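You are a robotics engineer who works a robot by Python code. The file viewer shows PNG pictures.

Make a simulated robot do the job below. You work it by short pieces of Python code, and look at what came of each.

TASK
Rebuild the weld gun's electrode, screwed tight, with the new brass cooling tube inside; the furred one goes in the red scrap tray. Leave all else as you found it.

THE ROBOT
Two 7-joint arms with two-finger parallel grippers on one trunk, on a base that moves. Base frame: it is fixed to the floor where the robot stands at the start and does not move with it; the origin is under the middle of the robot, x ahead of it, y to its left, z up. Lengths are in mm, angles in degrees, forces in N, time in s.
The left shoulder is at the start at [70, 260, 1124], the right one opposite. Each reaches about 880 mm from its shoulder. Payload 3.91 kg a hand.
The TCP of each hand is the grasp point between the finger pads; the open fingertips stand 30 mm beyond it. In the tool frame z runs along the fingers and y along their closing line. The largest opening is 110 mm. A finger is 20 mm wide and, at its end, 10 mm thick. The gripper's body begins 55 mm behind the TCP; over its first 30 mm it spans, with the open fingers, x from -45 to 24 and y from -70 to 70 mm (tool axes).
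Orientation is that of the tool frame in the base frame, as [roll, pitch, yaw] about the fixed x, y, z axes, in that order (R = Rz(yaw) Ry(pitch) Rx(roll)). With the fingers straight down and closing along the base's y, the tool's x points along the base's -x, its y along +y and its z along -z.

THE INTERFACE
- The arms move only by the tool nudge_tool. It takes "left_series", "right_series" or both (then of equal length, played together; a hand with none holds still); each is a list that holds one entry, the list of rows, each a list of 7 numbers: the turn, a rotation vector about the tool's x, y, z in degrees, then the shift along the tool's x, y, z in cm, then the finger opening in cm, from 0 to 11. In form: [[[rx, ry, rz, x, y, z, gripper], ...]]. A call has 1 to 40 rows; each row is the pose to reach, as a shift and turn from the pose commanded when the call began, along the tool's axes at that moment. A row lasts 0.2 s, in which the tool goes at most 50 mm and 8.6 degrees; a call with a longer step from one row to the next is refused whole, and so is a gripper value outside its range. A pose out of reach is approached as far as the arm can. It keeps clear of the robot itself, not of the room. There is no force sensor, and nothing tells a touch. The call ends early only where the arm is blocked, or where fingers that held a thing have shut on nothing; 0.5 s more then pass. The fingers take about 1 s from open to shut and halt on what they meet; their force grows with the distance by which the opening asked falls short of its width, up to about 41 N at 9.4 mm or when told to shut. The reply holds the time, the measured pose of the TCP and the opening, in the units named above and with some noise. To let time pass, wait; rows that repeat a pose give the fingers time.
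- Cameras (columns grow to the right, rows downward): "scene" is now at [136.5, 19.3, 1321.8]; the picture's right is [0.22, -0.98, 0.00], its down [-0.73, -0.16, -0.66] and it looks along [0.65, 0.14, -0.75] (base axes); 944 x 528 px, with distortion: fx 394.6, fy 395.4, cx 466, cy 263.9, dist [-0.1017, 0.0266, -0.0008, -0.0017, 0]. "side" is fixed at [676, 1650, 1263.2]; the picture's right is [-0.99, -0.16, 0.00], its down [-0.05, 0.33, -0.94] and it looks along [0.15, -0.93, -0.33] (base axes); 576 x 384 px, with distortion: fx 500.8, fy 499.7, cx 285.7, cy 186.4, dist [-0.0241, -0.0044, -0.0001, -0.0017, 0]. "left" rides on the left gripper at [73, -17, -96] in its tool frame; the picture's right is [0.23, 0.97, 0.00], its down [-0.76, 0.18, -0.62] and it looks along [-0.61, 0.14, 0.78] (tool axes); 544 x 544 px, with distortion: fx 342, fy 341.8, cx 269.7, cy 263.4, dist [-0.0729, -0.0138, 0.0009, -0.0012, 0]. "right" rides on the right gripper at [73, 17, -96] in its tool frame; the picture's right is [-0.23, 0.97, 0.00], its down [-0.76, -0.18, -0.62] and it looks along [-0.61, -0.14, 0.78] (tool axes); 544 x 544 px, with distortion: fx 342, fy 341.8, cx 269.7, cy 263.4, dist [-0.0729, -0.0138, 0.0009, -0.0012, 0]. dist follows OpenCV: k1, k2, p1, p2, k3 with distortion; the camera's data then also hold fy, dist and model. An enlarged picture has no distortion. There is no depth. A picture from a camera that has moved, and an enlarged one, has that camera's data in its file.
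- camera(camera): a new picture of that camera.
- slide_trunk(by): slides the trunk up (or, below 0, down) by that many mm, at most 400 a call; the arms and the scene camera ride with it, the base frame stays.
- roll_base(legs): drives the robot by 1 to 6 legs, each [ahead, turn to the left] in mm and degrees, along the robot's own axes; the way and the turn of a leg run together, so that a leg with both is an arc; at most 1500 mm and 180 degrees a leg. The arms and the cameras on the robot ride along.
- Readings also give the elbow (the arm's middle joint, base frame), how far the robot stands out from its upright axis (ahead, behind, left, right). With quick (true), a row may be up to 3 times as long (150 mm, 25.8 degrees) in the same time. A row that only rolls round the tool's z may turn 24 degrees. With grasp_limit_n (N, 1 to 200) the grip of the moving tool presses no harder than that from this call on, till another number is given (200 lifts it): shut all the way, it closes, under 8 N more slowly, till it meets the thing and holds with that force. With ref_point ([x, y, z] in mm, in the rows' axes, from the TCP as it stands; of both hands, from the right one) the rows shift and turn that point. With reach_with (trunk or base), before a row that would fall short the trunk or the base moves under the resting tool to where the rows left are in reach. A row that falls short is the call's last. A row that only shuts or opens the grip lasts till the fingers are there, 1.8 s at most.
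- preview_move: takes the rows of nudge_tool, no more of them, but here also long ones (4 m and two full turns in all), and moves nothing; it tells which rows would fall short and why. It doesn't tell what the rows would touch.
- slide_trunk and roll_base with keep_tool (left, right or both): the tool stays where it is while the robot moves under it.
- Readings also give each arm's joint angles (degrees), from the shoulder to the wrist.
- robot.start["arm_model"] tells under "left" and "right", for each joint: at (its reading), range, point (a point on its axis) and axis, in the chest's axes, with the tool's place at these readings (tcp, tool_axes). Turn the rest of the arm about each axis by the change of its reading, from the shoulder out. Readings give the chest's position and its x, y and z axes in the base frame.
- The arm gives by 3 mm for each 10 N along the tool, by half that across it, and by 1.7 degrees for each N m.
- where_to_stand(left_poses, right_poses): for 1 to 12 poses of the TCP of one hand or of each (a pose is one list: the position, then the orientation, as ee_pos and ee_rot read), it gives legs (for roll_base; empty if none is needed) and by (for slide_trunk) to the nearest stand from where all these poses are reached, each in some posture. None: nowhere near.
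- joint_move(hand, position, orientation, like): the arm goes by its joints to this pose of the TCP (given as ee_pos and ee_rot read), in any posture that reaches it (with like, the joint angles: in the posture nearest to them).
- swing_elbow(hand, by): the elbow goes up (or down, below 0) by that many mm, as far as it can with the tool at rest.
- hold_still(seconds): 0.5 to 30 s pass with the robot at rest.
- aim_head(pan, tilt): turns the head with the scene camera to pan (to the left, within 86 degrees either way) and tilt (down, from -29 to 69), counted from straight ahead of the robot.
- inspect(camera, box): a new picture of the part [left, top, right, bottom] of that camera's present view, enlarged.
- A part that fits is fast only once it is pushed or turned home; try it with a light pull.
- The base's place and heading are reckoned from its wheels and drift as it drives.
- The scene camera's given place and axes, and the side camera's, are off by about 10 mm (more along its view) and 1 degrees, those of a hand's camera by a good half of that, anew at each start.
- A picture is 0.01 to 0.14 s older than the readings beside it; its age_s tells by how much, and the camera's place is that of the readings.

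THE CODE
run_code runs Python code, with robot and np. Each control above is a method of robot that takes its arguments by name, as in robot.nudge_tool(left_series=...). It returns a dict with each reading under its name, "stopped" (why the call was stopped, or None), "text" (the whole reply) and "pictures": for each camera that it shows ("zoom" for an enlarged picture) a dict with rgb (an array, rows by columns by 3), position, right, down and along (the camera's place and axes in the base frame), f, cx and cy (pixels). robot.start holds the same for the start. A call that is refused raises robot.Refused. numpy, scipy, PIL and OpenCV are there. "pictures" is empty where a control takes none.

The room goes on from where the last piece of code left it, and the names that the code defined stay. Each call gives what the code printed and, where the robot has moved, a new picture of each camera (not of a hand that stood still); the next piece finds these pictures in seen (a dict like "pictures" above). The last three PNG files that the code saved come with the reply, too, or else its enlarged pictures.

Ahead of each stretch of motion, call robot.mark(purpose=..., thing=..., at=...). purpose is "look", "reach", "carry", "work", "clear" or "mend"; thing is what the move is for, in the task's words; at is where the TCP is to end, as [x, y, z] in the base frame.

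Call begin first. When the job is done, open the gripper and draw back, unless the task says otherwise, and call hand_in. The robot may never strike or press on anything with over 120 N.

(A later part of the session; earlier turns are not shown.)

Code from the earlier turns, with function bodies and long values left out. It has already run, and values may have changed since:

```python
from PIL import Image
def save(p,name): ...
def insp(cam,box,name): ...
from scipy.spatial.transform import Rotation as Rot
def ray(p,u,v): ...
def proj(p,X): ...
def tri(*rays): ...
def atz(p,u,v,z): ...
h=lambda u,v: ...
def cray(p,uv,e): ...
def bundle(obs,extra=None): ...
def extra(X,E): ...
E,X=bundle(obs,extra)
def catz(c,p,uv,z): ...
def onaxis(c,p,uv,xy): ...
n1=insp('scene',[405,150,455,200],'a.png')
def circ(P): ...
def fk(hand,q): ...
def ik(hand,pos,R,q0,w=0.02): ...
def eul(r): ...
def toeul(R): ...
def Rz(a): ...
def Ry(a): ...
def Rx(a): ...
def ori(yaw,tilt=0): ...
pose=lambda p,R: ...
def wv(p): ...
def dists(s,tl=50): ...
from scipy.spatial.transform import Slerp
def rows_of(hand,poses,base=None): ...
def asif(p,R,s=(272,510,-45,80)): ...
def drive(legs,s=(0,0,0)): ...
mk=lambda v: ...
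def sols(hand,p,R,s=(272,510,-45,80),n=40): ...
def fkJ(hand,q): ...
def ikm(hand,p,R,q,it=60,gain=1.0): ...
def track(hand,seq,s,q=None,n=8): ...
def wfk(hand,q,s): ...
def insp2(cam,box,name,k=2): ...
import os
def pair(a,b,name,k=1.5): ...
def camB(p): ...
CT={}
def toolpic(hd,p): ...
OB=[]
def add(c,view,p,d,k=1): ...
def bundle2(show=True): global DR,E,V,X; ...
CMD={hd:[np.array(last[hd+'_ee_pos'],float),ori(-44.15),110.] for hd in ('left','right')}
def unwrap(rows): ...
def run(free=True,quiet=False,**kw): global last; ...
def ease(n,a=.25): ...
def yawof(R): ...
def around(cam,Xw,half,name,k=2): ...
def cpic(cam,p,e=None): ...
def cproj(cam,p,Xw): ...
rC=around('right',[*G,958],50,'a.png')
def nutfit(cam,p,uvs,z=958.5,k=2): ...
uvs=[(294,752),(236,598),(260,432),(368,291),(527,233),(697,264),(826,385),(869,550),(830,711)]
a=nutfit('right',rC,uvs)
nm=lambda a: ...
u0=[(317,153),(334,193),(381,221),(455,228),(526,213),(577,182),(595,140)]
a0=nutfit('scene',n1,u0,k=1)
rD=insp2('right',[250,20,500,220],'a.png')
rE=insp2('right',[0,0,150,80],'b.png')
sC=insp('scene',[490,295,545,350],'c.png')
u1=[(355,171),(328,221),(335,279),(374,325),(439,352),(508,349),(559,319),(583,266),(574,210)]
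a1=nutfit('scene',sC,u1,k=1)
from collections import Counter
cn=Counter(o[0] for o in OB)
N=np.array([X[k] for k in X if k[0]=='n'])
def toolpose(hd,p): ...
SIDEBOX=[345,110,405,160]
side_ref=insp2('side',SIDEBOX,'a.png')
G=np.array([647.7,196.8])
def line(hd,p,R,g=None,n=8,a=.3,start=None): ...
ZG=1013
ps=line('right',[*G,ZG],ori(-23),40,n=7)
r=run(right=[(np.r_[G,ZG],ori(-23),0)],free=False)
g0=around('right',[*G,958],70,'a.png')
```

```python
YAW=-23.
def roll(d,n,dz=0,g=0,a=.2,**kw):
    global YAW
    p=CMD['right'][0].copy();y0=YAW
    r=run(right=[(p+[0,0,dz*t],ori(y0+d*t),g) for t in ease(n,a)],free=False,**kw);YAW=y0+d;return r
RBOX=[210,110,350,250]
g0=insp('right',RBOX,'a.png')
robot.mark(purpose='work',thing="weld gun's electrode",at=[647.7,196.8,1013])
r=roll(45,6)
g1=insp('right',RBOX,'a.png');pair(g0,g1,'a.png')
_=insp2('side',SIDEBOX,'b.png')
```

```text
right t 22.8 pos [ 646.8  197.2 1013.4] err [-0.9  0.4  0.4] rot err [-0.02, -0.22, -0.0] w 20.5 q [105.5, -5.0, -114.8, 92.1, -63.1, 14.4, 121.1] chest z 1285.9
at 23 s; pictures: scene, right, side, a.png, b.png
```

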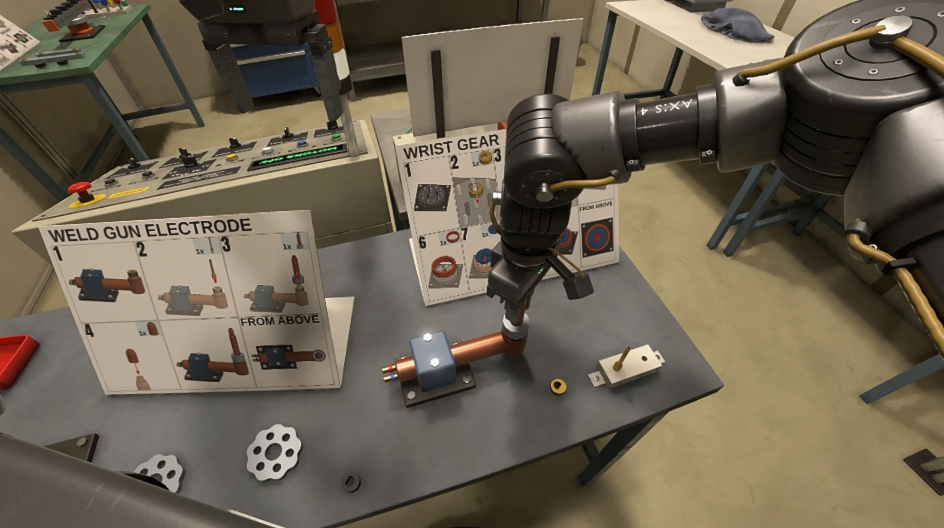

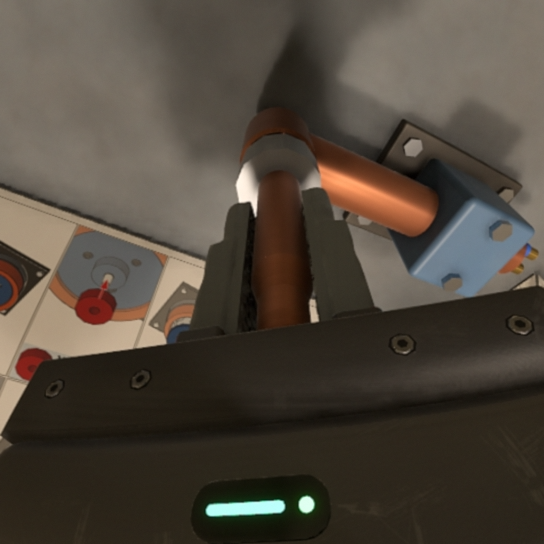

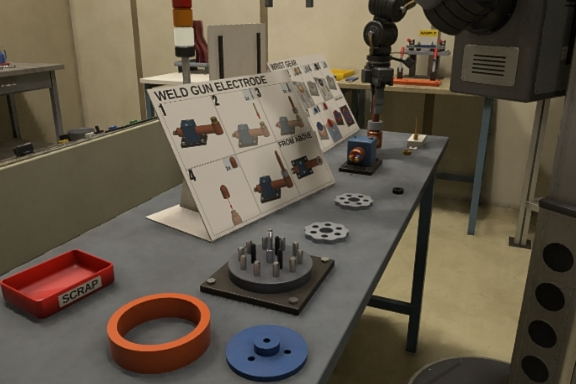

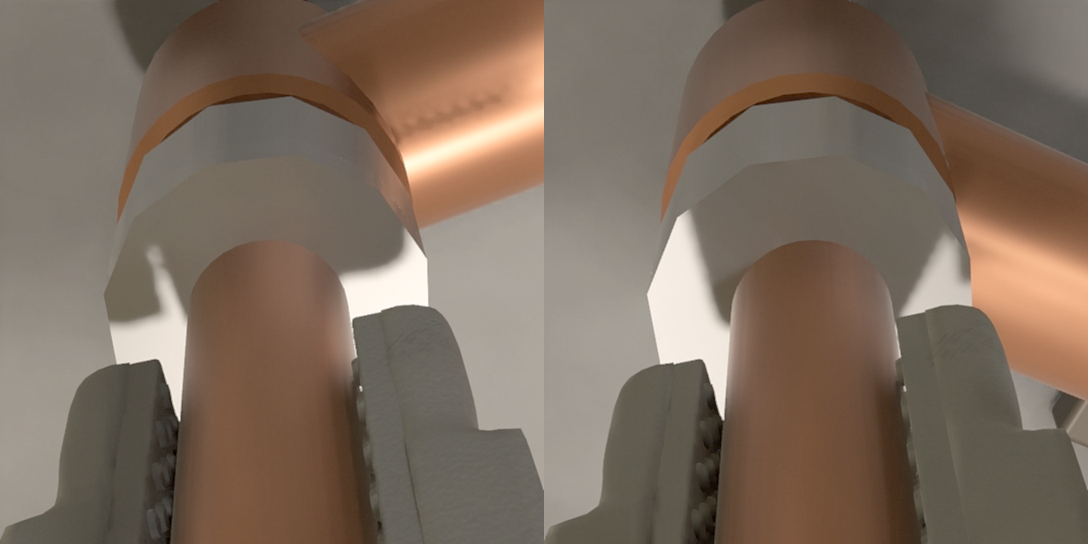

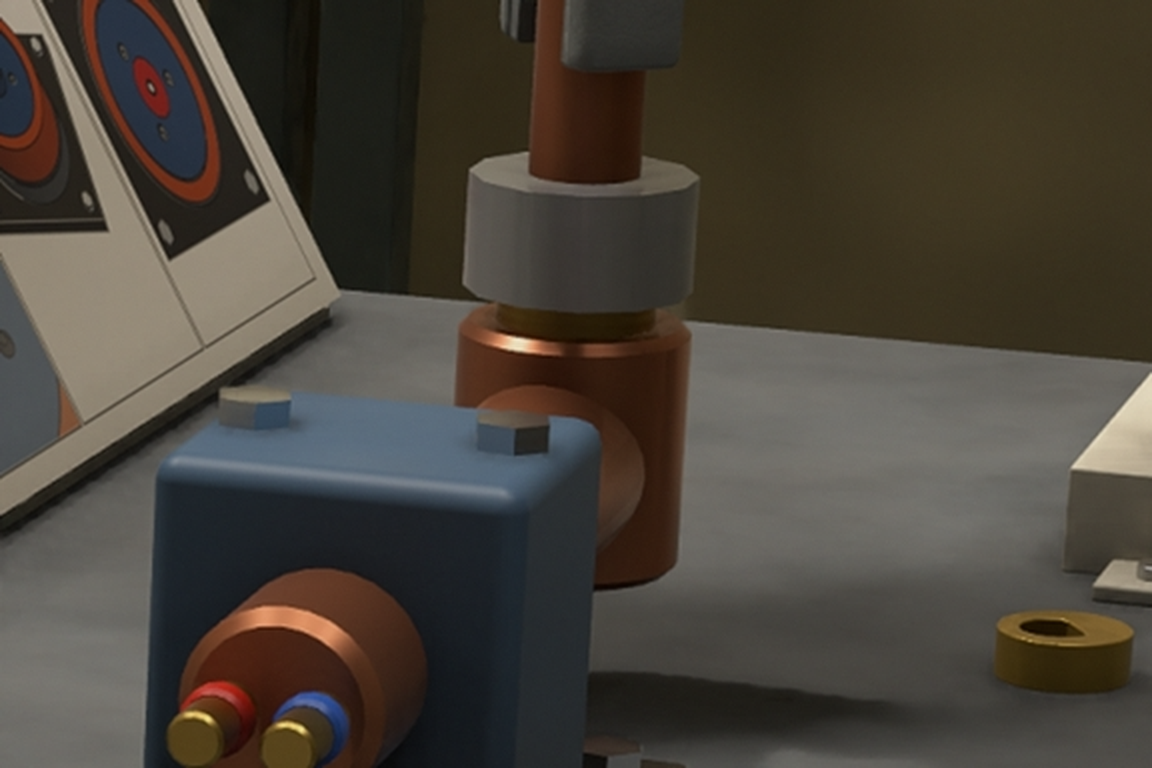

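```python
def nutz():
    p=robot.inspect(camera='side',box=SIDEBOX)['pictures']['zoom']
    def e(p):
        a=p['rgb'].astype(float)[:,280:305].mean(1);s=(a[:,0]-a[:,2])/(a.sum(1)+1)
        s=a[:,2];i=int(np.argmax(np.diff(s[20:110])))+20;w=np.clip(np.diff(s)[i-2:i+3],0,None);return (w*np.arange(i-2,i+3)).sum()/w.sum()
    d=(e(side_ref)-e(p))*1475/p['f']/0.978
    save(p,'b.png');im=Image.open('b.png');im.resize((im.width*2,im.height*2),Image.LANCZOS).save('b.png')
    print('nut rise mm %.2f'%d);return d
nutz()
try: r=roll(285,16,dz=4)
except robot.Refused as e: print(e); r=roll(285,16,dz=4,quick=True)
nutz();g1=insp('right',RBOX,'a.png');pair(g0,g1,'a.png')
```

```text
nut rise mm 0.22
right t 26.3 pos [ 647.3  196.1 1015.2] err [-0.4 -0.7 -1.8] rot err [-0.08, -0.06, 0.4] w 20.5 q [115.0, -10.2, -129.6, 94.9, -44.2, 21.0, -156.5] chest z 1284.0
nut rise mm 1.45
at 26 s; pictures: scene, right, side, b.png, a.png
```

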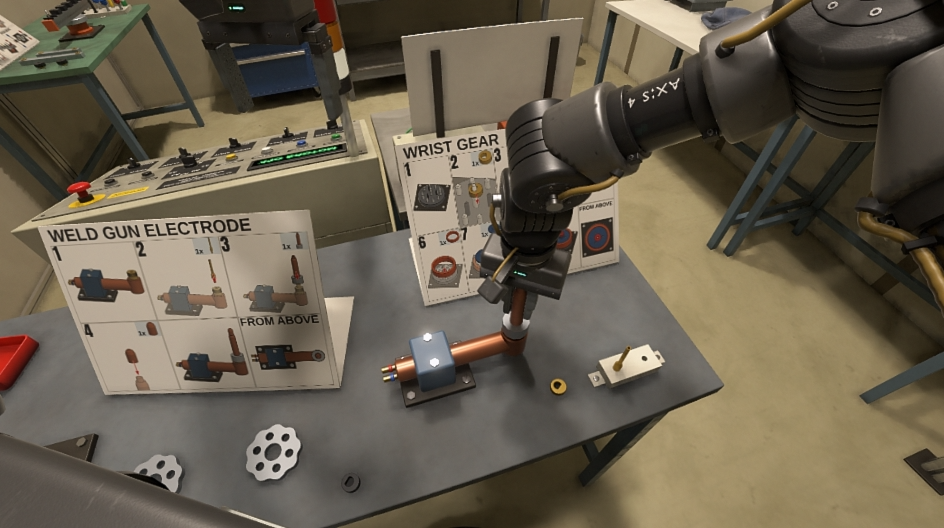

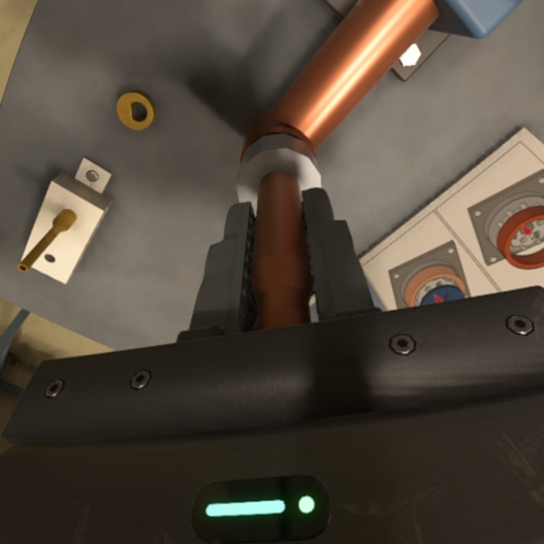

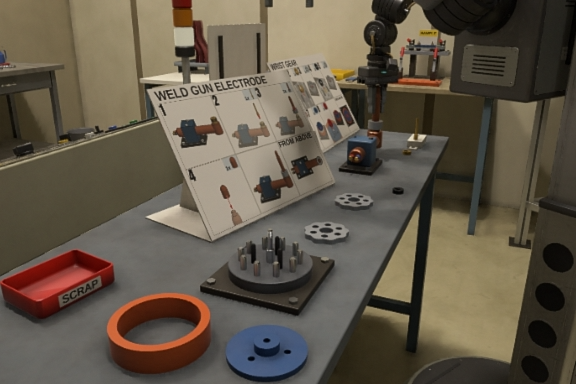

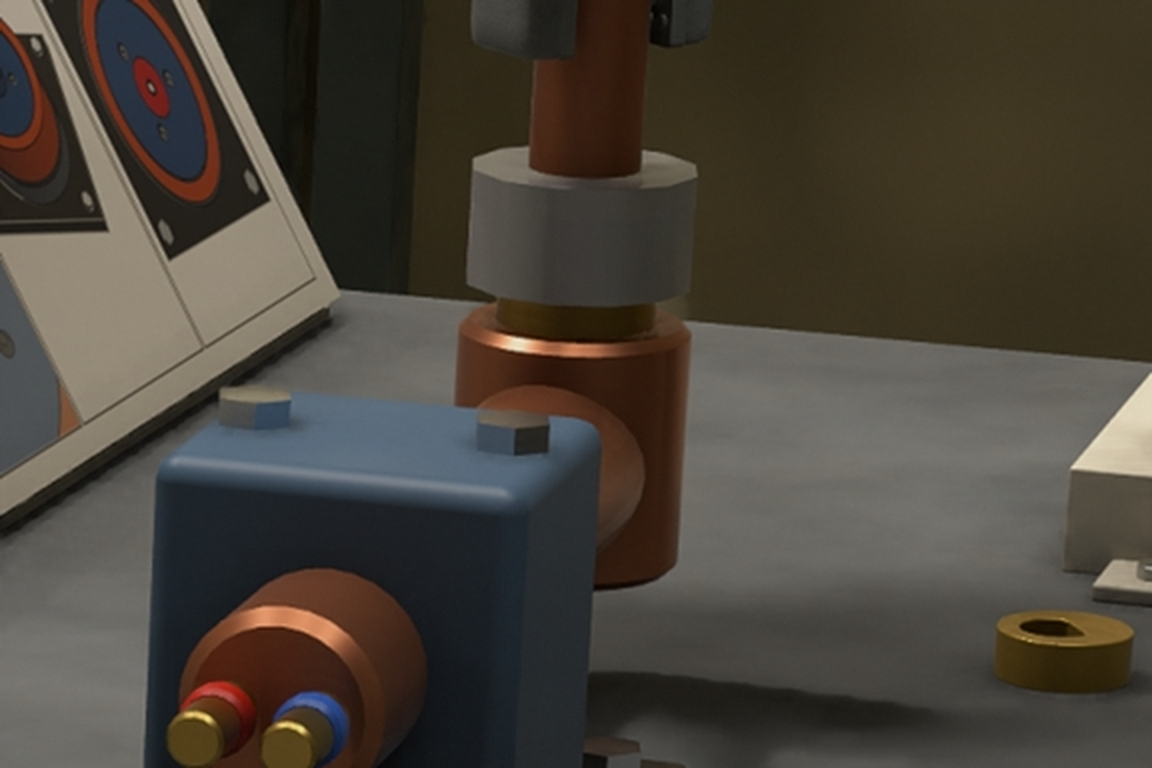

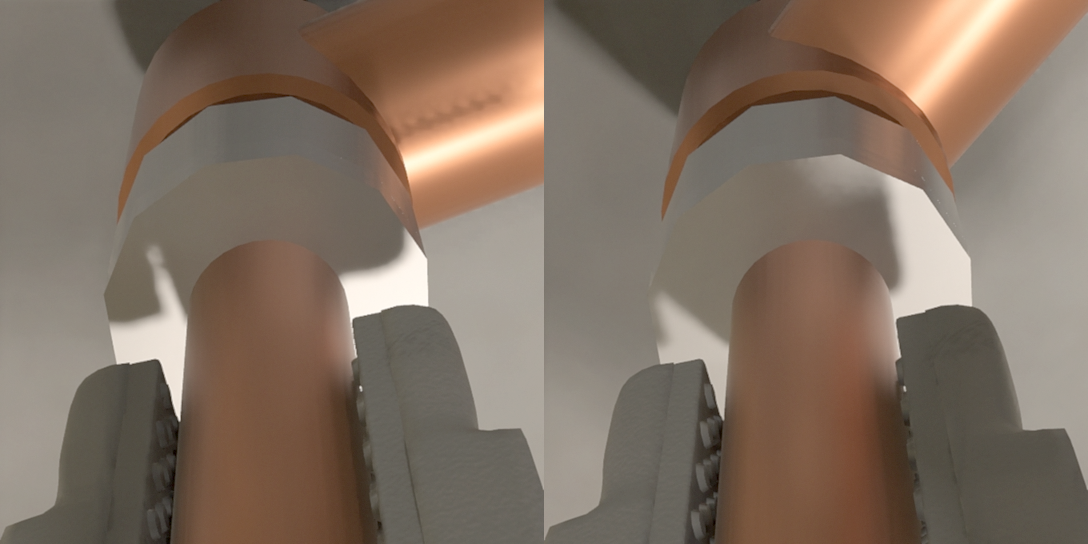

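```python
TURN=330
def stroke(back,d,dz0,dz1,n=17,m=17):
    global YAW,TURN
    p=CMD['right'][0].copy();y0=YAW
    ps=[(p,ori(y0),32)]+[(p+[0,0,dz0*t],ori(y0+back*t),32) for t in ease(n,.15)]
    p=p+[0,0,dz0];y0+=back
    ps+=[(p,ori(y0),0)]+[(p+[0,0,dz1*t],ori(y0+d*t),0) for t in ease(m,.15)]
    r=run(right=ps,free=False);YAW=y0+d;TURN+=d;print('turn',TURN,'expected rise %.2f'%(TURN/240),'cmd z',CMD['right'][0][2]);return r
r=stroke(-330,330,-2.6,4)
nutz();g1=insp('right',RBOX,'a.png');pair(g0,g1,'a.png')
```

```text
right t 34.9 pos [ 647.4  197.3 1016.6] err [-0.3  0.5 -1.8] rot err [-0.08, -0.06, 0.5] w 20.4 q [113.9, -9.2, -127.5, 94.8, -47.0, 20.2, -157.7] chest z 1284.4
turn 660 expected rise 2.75 cmd z 1018.4
nut rise mm 2.85
at 35 s; pictures: scene, side, b.png, a.png
```

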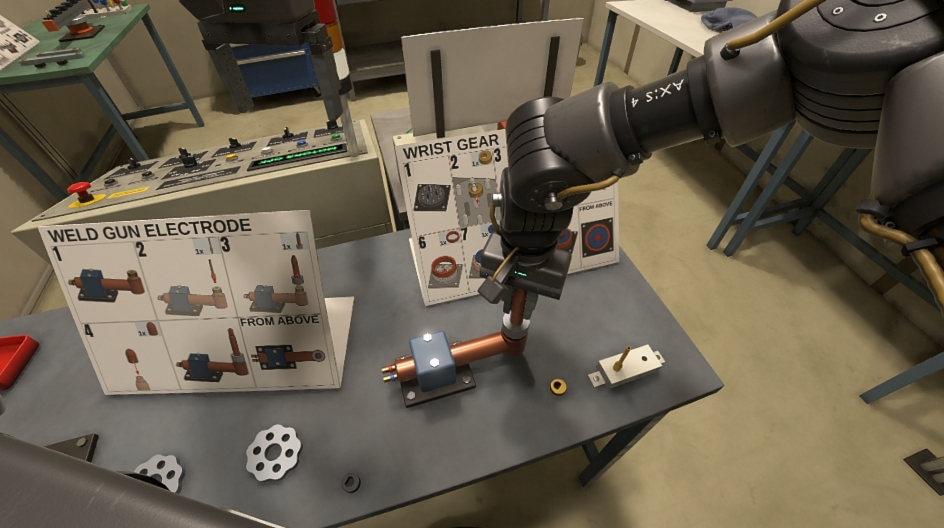

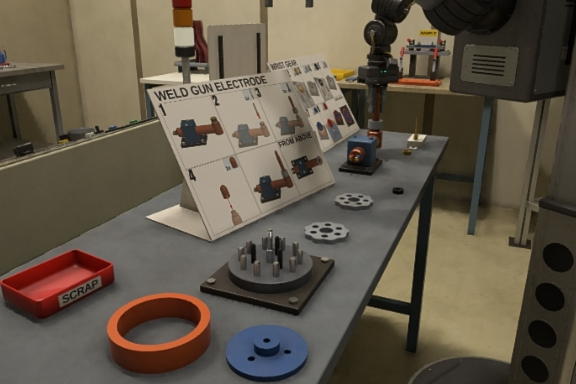

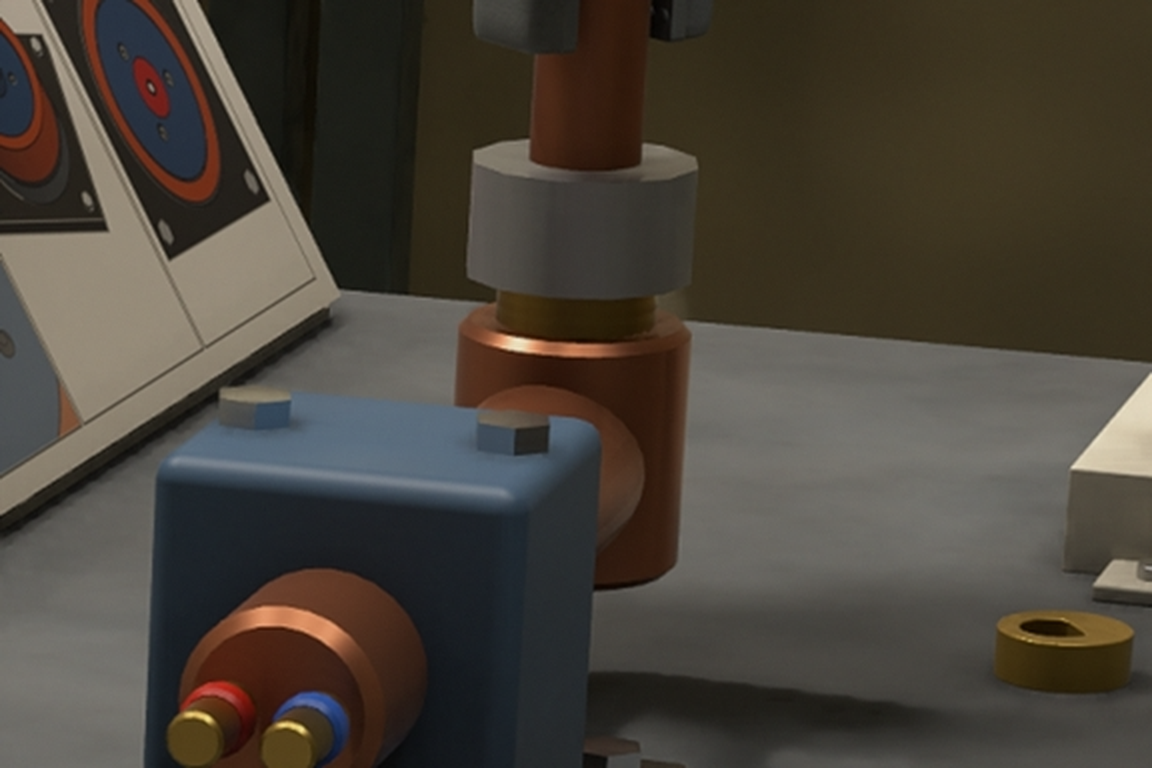

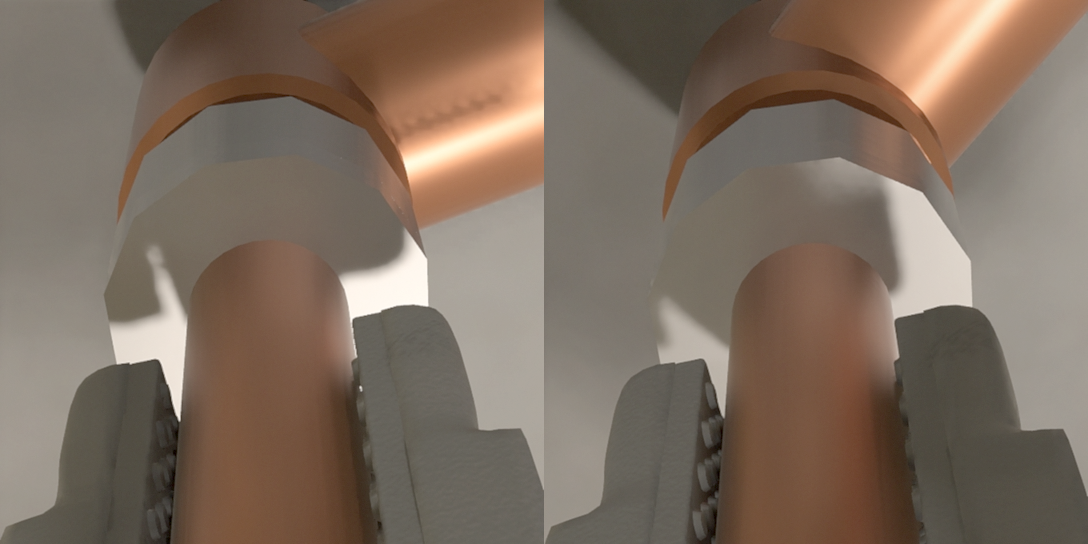

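```python
r=stroke(-330,330,-2.6,4)
nutz();g1=insp('right',RBOX,'a.png');pair(g0,g1,'a.png')
```

```text
right t 43.5 pos [ 648.   196.7 1017.5] err [ 0.3 -0.1 -2.3] rot err [-0.08, -0.06, 0.4] w 20.4 q [114.9, -9.8, -128.8, 95.0, -45.2, 21.0, -156.8] chest z 1283.8
turn 990 expected rise 4.12 cmd z 1019.8
nut rise mm 4.29
at 43 s; pictures: scene, side, b.png, a.png
```

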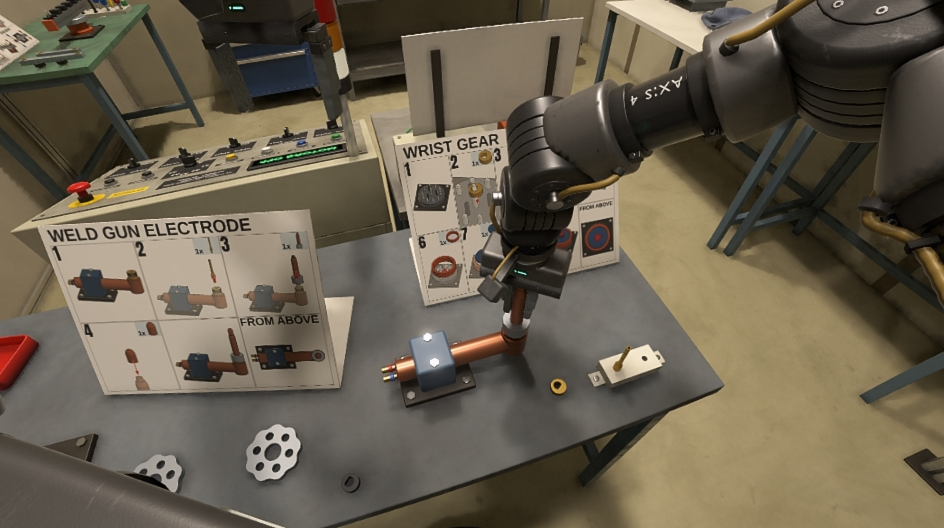

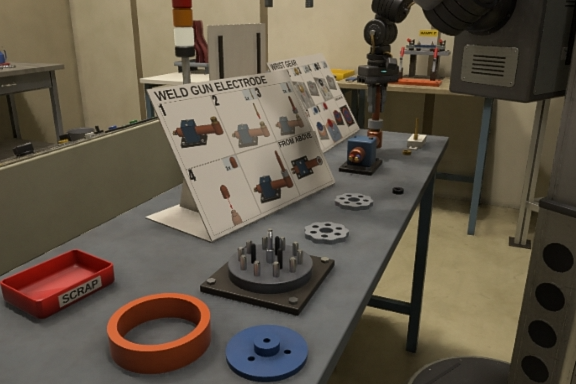

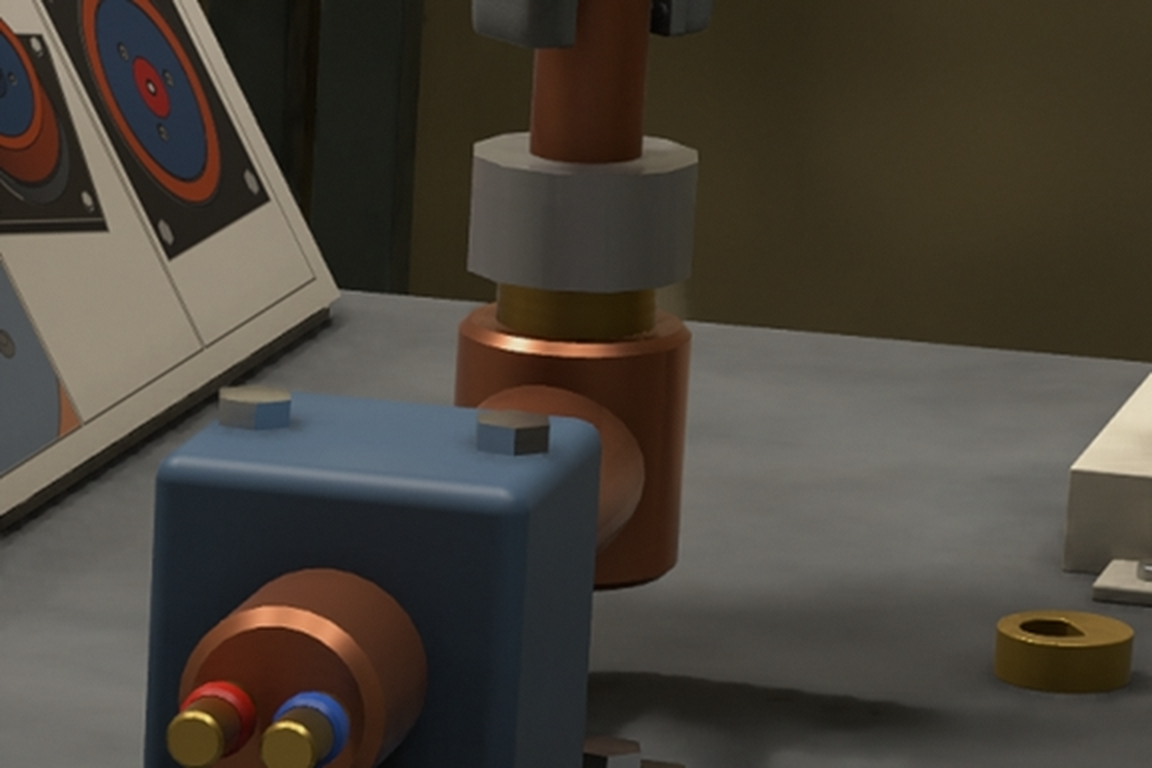

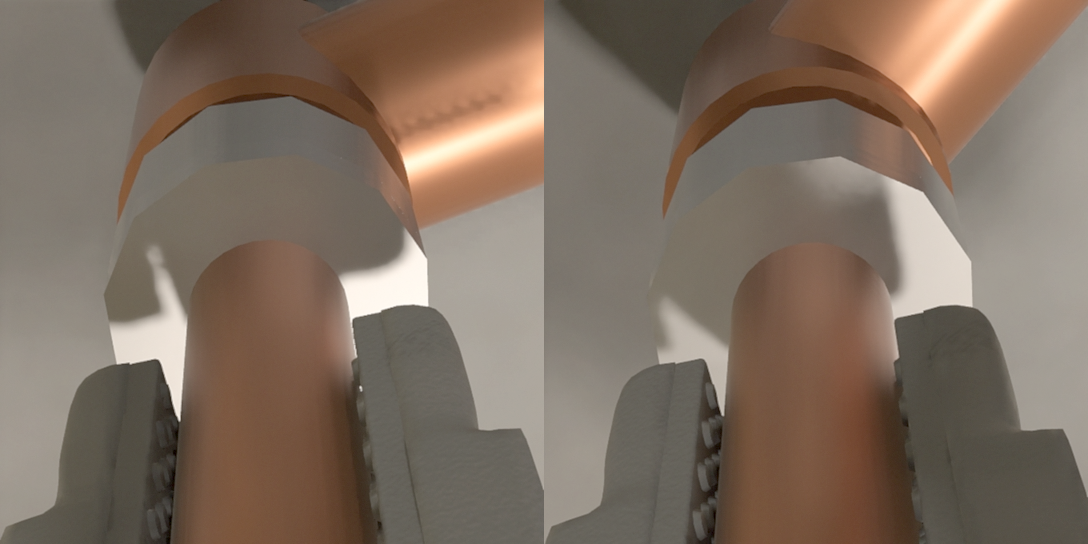

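```python
for i in range(2):
    r=stroke(-330,330,-2.6,4)
    d=nutz()
    if r['stopped'] or abs(d-TURN/231)>0.6: break
g1=insp('right',RBOX,'a.png');pair(g0,g1,'a.png')
```

```text
right t 52.0 pos [ 649.   196.7 1020.1] err [ 1.3 -0.1 -1.1] rot err [-0.16, -0.12, 0.1] w 20.4 q [116.0, -10.4, -130.2, 95.3, -43.2, 21.5, -155.9] chest z 1284.4
turn 1320 expected rise 5.50 cmd z 1021.1999999999999
nut rise mm 5.75
right t 60.5 pos [ 648.5  196.5 1022.6] err [ 0.8 -0.3  0. ] rot err [0.34, -0.12, 0.4] w 20.8 q [114.9, -9.3, -128.2, 94.7, -45.7, 21.4, -157.3] chest z 1285.0
turn 1650 expected rise 6.88 cmd z 1022.5999999999999
nut rise mm 9.39
at 60 s; pictures: scene, right, side, b.png, a.png
```

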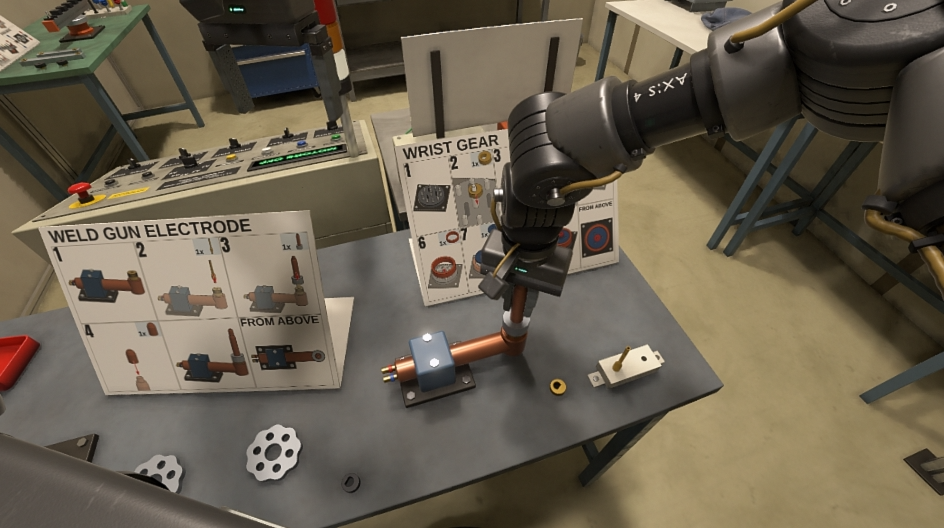

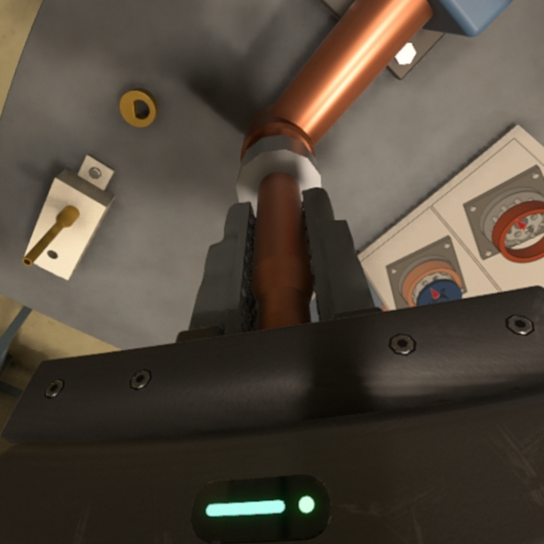

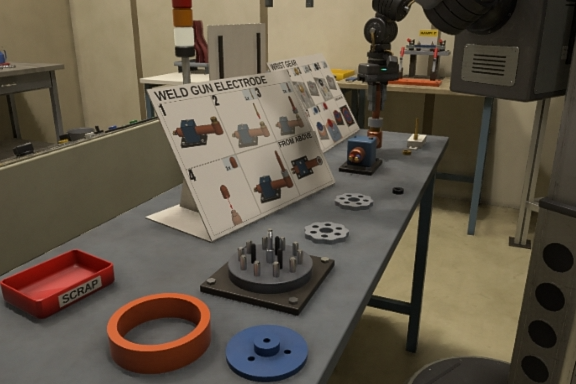

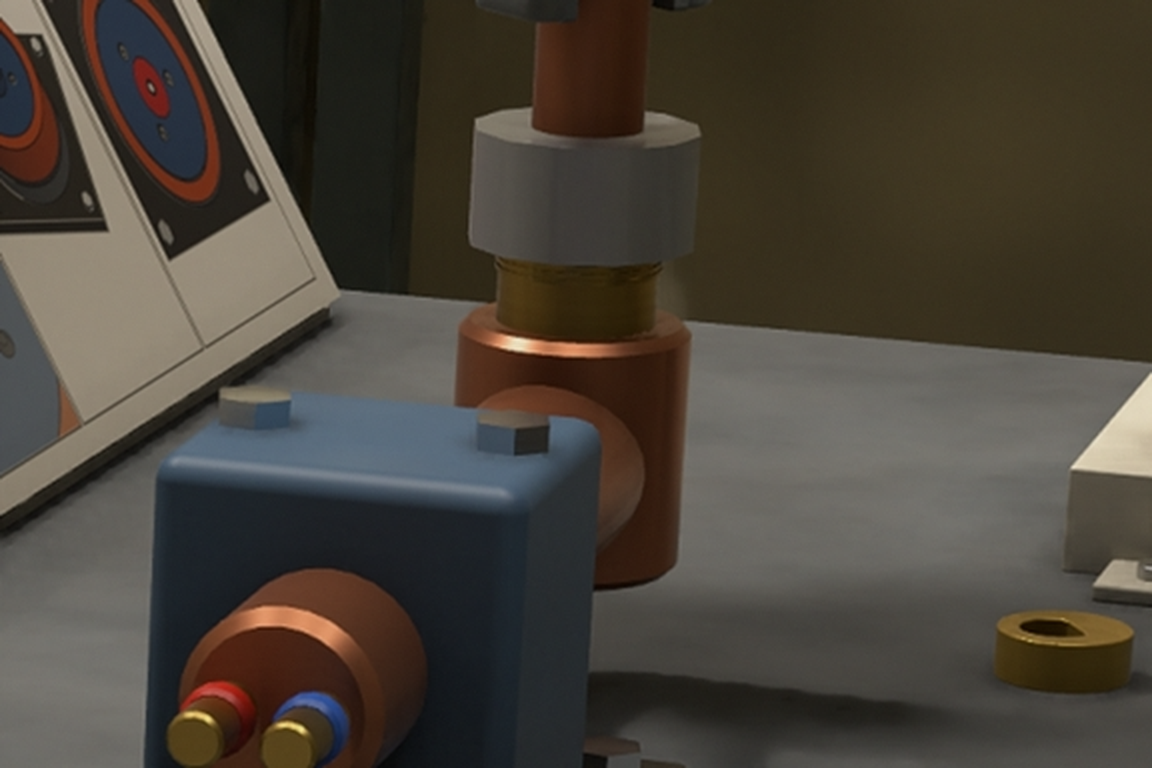

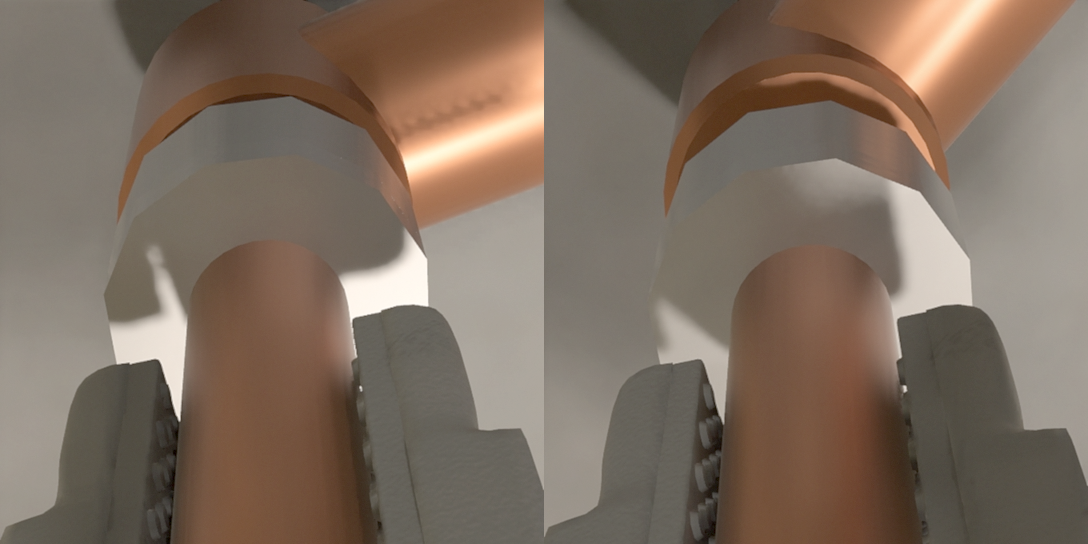

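```python
FREE=[CMD['right'][0].copy(),CMD['right'][1].copy(),YAW];gfree=g1
robot.mark(purpose='carry',thing="weld gun's electrode",at=[647.7,196.8,1122])
p=CMD['right'][0]
r=run(right=line('right',p+[0,0,100],CMD['right'][1],0,n=12,a=.4),free=False)
sD=around('side',[*G,1000],40,'a.png')
sE=around('scene',[*G,990],45,'b.png',1)
```

```text
right t 63.4 pos [ 645.8  194.3 1123.4] err [-1.9 -2.5  0.8] rot err [0.28, -0.04, 0.2] w 20.8 q [125.9, -6.5, -122.7, 95.7, -49.3, 32.1, -157.8] chest z 1285.0
at 63 s; pictures: scene, right, side, a.png, b.png
```

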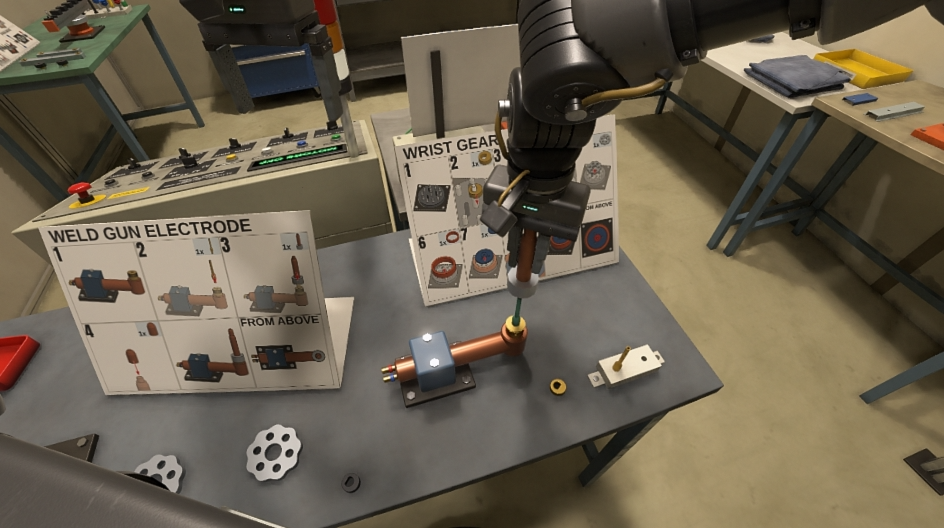

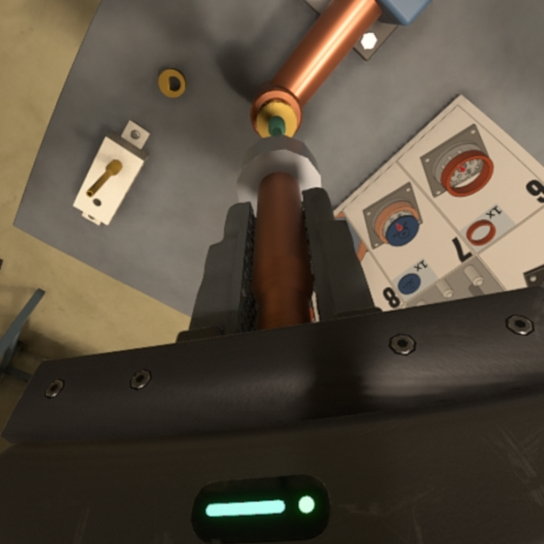

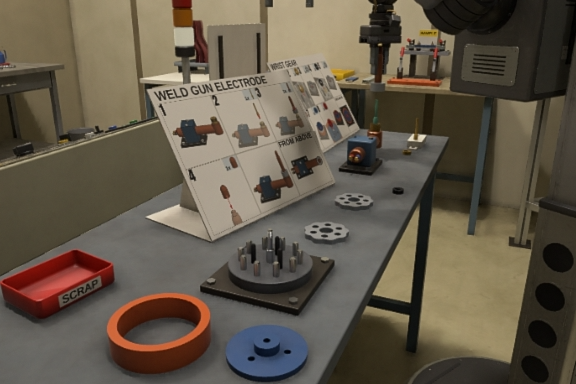

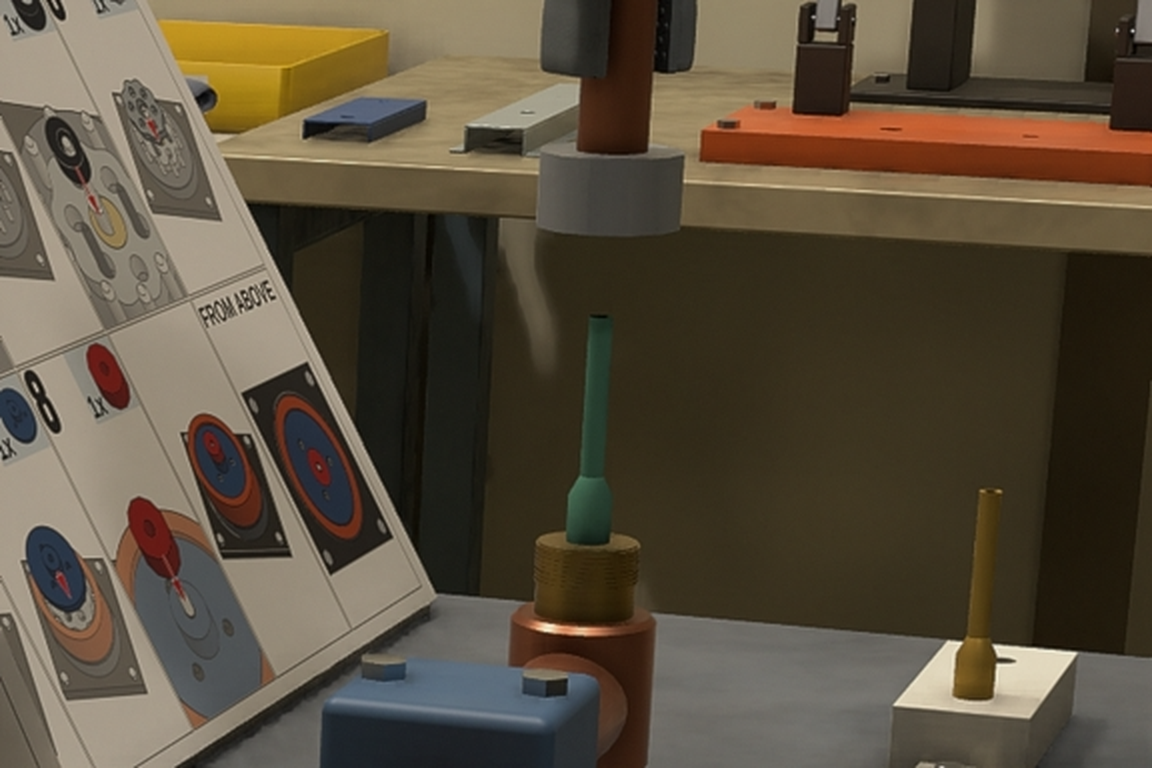

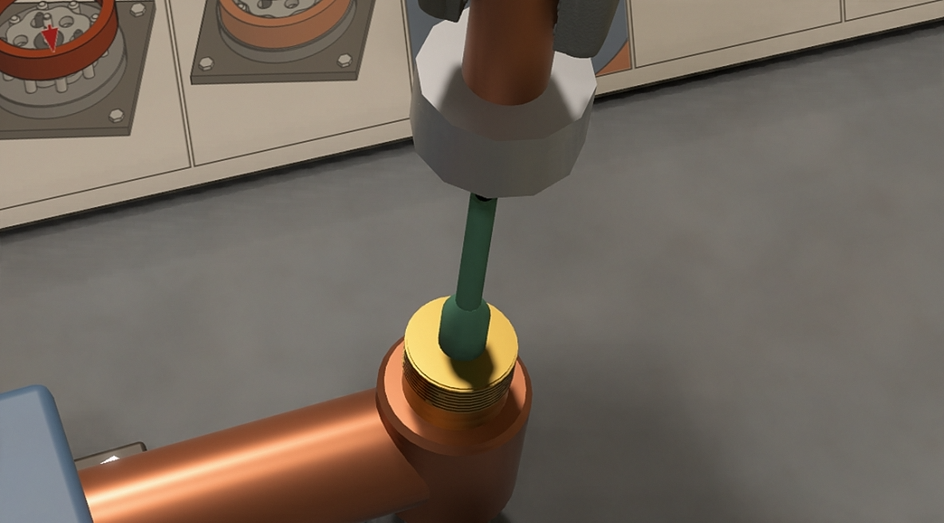

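```python
for n,q in [('top',(601,316)),('cone',(592,476)),('bossbot',(588,541)),('stub',(588,542))]: print(n,onaxis('side',sD,h(*q),G))
print('new top',onaxis('side',sD,h(990.5,491),X['tube'][:2]),onaxis('side',sD,h(974,695),X['tube'][:2]))
TBOX=[345,90,405,140]
tube_ref=insp2('side',TBOX,'t.png');os.remove('t.png')
UP=[CMD['right'][0].copy(),CMD['right'][1].copy()]
print(toolpose('right',seen['right'])[0])
RL=ori(-100,25);ZT=1007
CMD['left'][0]=np.array([866.0,393.8,1300.5]);CMD['left'][1]=ori(-44.1)
pre=np.r_[G,ZT]-50*RL[:,2]
PARK=np.array([560,-110,1130.])
pr=line('right',PARK,CMD['right'][1],0,n=12);pr+=[pr[-1]]*6
pl=[tuple(CMD['left'])]*3+line('left',pre,RL,40,n=15)
print(robot.preview_move(left_series=[rows_of('left',pl)],right_series=[rows_of('right',pr)])['text'])
print([round(np.linalg.norm(a[0]-b[0])) for a,b in zip(pl,pr)])
```

```text
top [ 642.7  196.9 1021.5]
cone [642.5 196.9 973.4]
bossbot [642.5 196.9 953.5]
stub [642.4 196.9 953.2]
new top [512.8  73.2 948.4] [512.2  73.2 880.9]
[ 645.6  194.7 1124.3]
right hand would fall short: row 7, 8, 9, 10, 11, 12, 13, 14, 15, 16, 17, 18 (row 7: joint 3, 7 at its end (1 is at the shoulder); short by 21.0 mm and 0.0 degrees; another posture of the arm reaches the last pose; with reach_with the robot looks for a place from which the rows are in reach)
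[347, 359, 379, 404, 424, 439, 448, 452, 458, 456, 445, 425, 402, 381, 366, 356, 351, 349]
at 63 s; pictures: scene, side, 097_zoom.png
```

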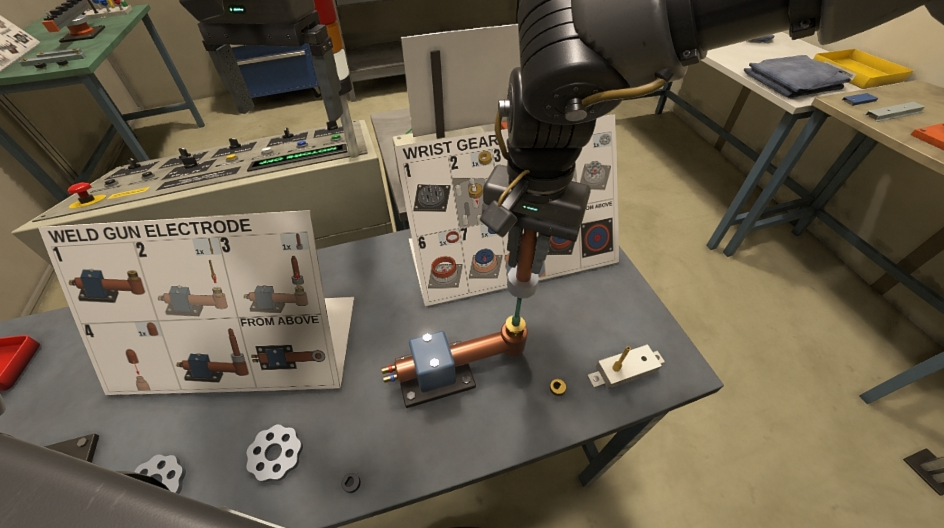

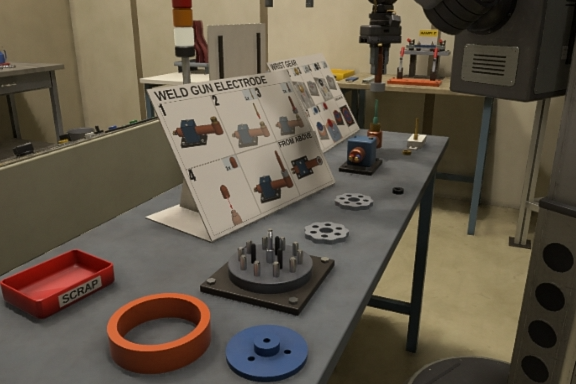

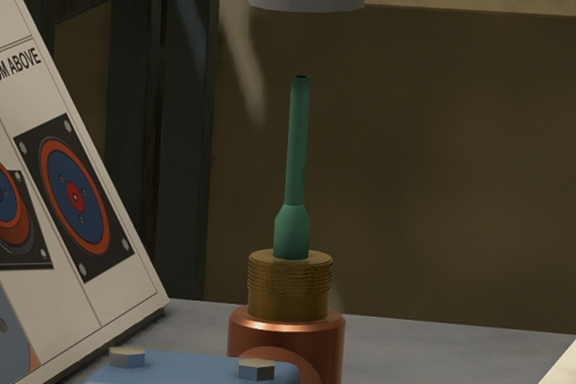

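```python
pr=line('right',PARK,ori(YAW-42),0,n=12);pr+=[pr[-1]]*4
pl=line('left',pre,RL,40,n=16)
pv=robot.preview_move(left_series=[rows_of('left',pl)],right_series=[rows_of('right',pr)])['text'];print(pv,[round(np.linalg.norm((a[0]-b[0])[:2])) for a,b in zip(pl,pr)])
if 'every row' in pv:
    robot.mark(purpose='reach',thing='furred cooling tube',at=[647.7,196.8,1007])
    r=run(left=pl,right=pr,free=False);print(r['text'])
    lA=around('left',[*G,990],70,'a.png');print(toolpose('left',lA)[0])
    _=around('side',[*G,1010],35,'b.png')
```

```text
every row is in reach [296, 302, 312, 327, 340, 352, 364, 378, 392, 396, 389, 375, 359, 349, 342, 340]
left t 67.6 pos [ 652.9  216.9 1052.5] err [ 1.5 -0.7  0.2] rot err [0.02, 0.09, 0.16] w 40.3 q [112.8, 14.6, -120.2, 120.7, -41.3, -10.7, 136.0] chest z 1283.7
right t 67.6 pos [ 560.5 -109.9 1129.7] err [ 0.5  0.1 -0.3] rot err [-0.12, -0.19, 0.4] w 20.8 q [121.9, 15.1, -142.4, 74.4, -55.4, 40.4, -162.0] chest z 1283.7
t: 67.6
left_ee_pos: [652.9, 216.9, 1052.5]
left_ee_rot: [-179.9, 25.0, 80.2]
left_width: 40.3
left_joint angles: [112.8, 14.6, -120.2, 120.7, -41.3, -10.7, 136.0]
left_elbow: [817.5, 464.5, 1417.8]
right_ee_pos: [560.5, -109.9, 1129.7]
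right_ee_rot: [179.8, 0.1, 85.4]
right_width: 20.8
right_joint angles: [121.9, 15.1, -142.4, 74.4, -55.4, 40.4, -162.0]
right_elbow: [338.1, 2.9, 1458.6]
left joints allow a turn about the tool's z of: [310.0, -40.0]
right joints allow a turn about the tool's z of: [350.0, -10.0]
trunk travel left (down, up): [-795.0, 145.0]
robot x, y, heading: [290.7, 520.6, -44.1]
stands out: [694.0, 284.0, 405.0, 421.0]
chest position: [288.5, 521.0, 1283.7]
chest axes: [[0.7181, -0.6959, -0.0005], [0.6959, 0.7181, 0.0002], [0.0002, -0.0005, 1.0]]
head pan, tilt: [12.6, 48.4]
[ 650.3  218.3 1053.2]
at 68 s; pictures: scene, right, left, side, a.png, b.png
```

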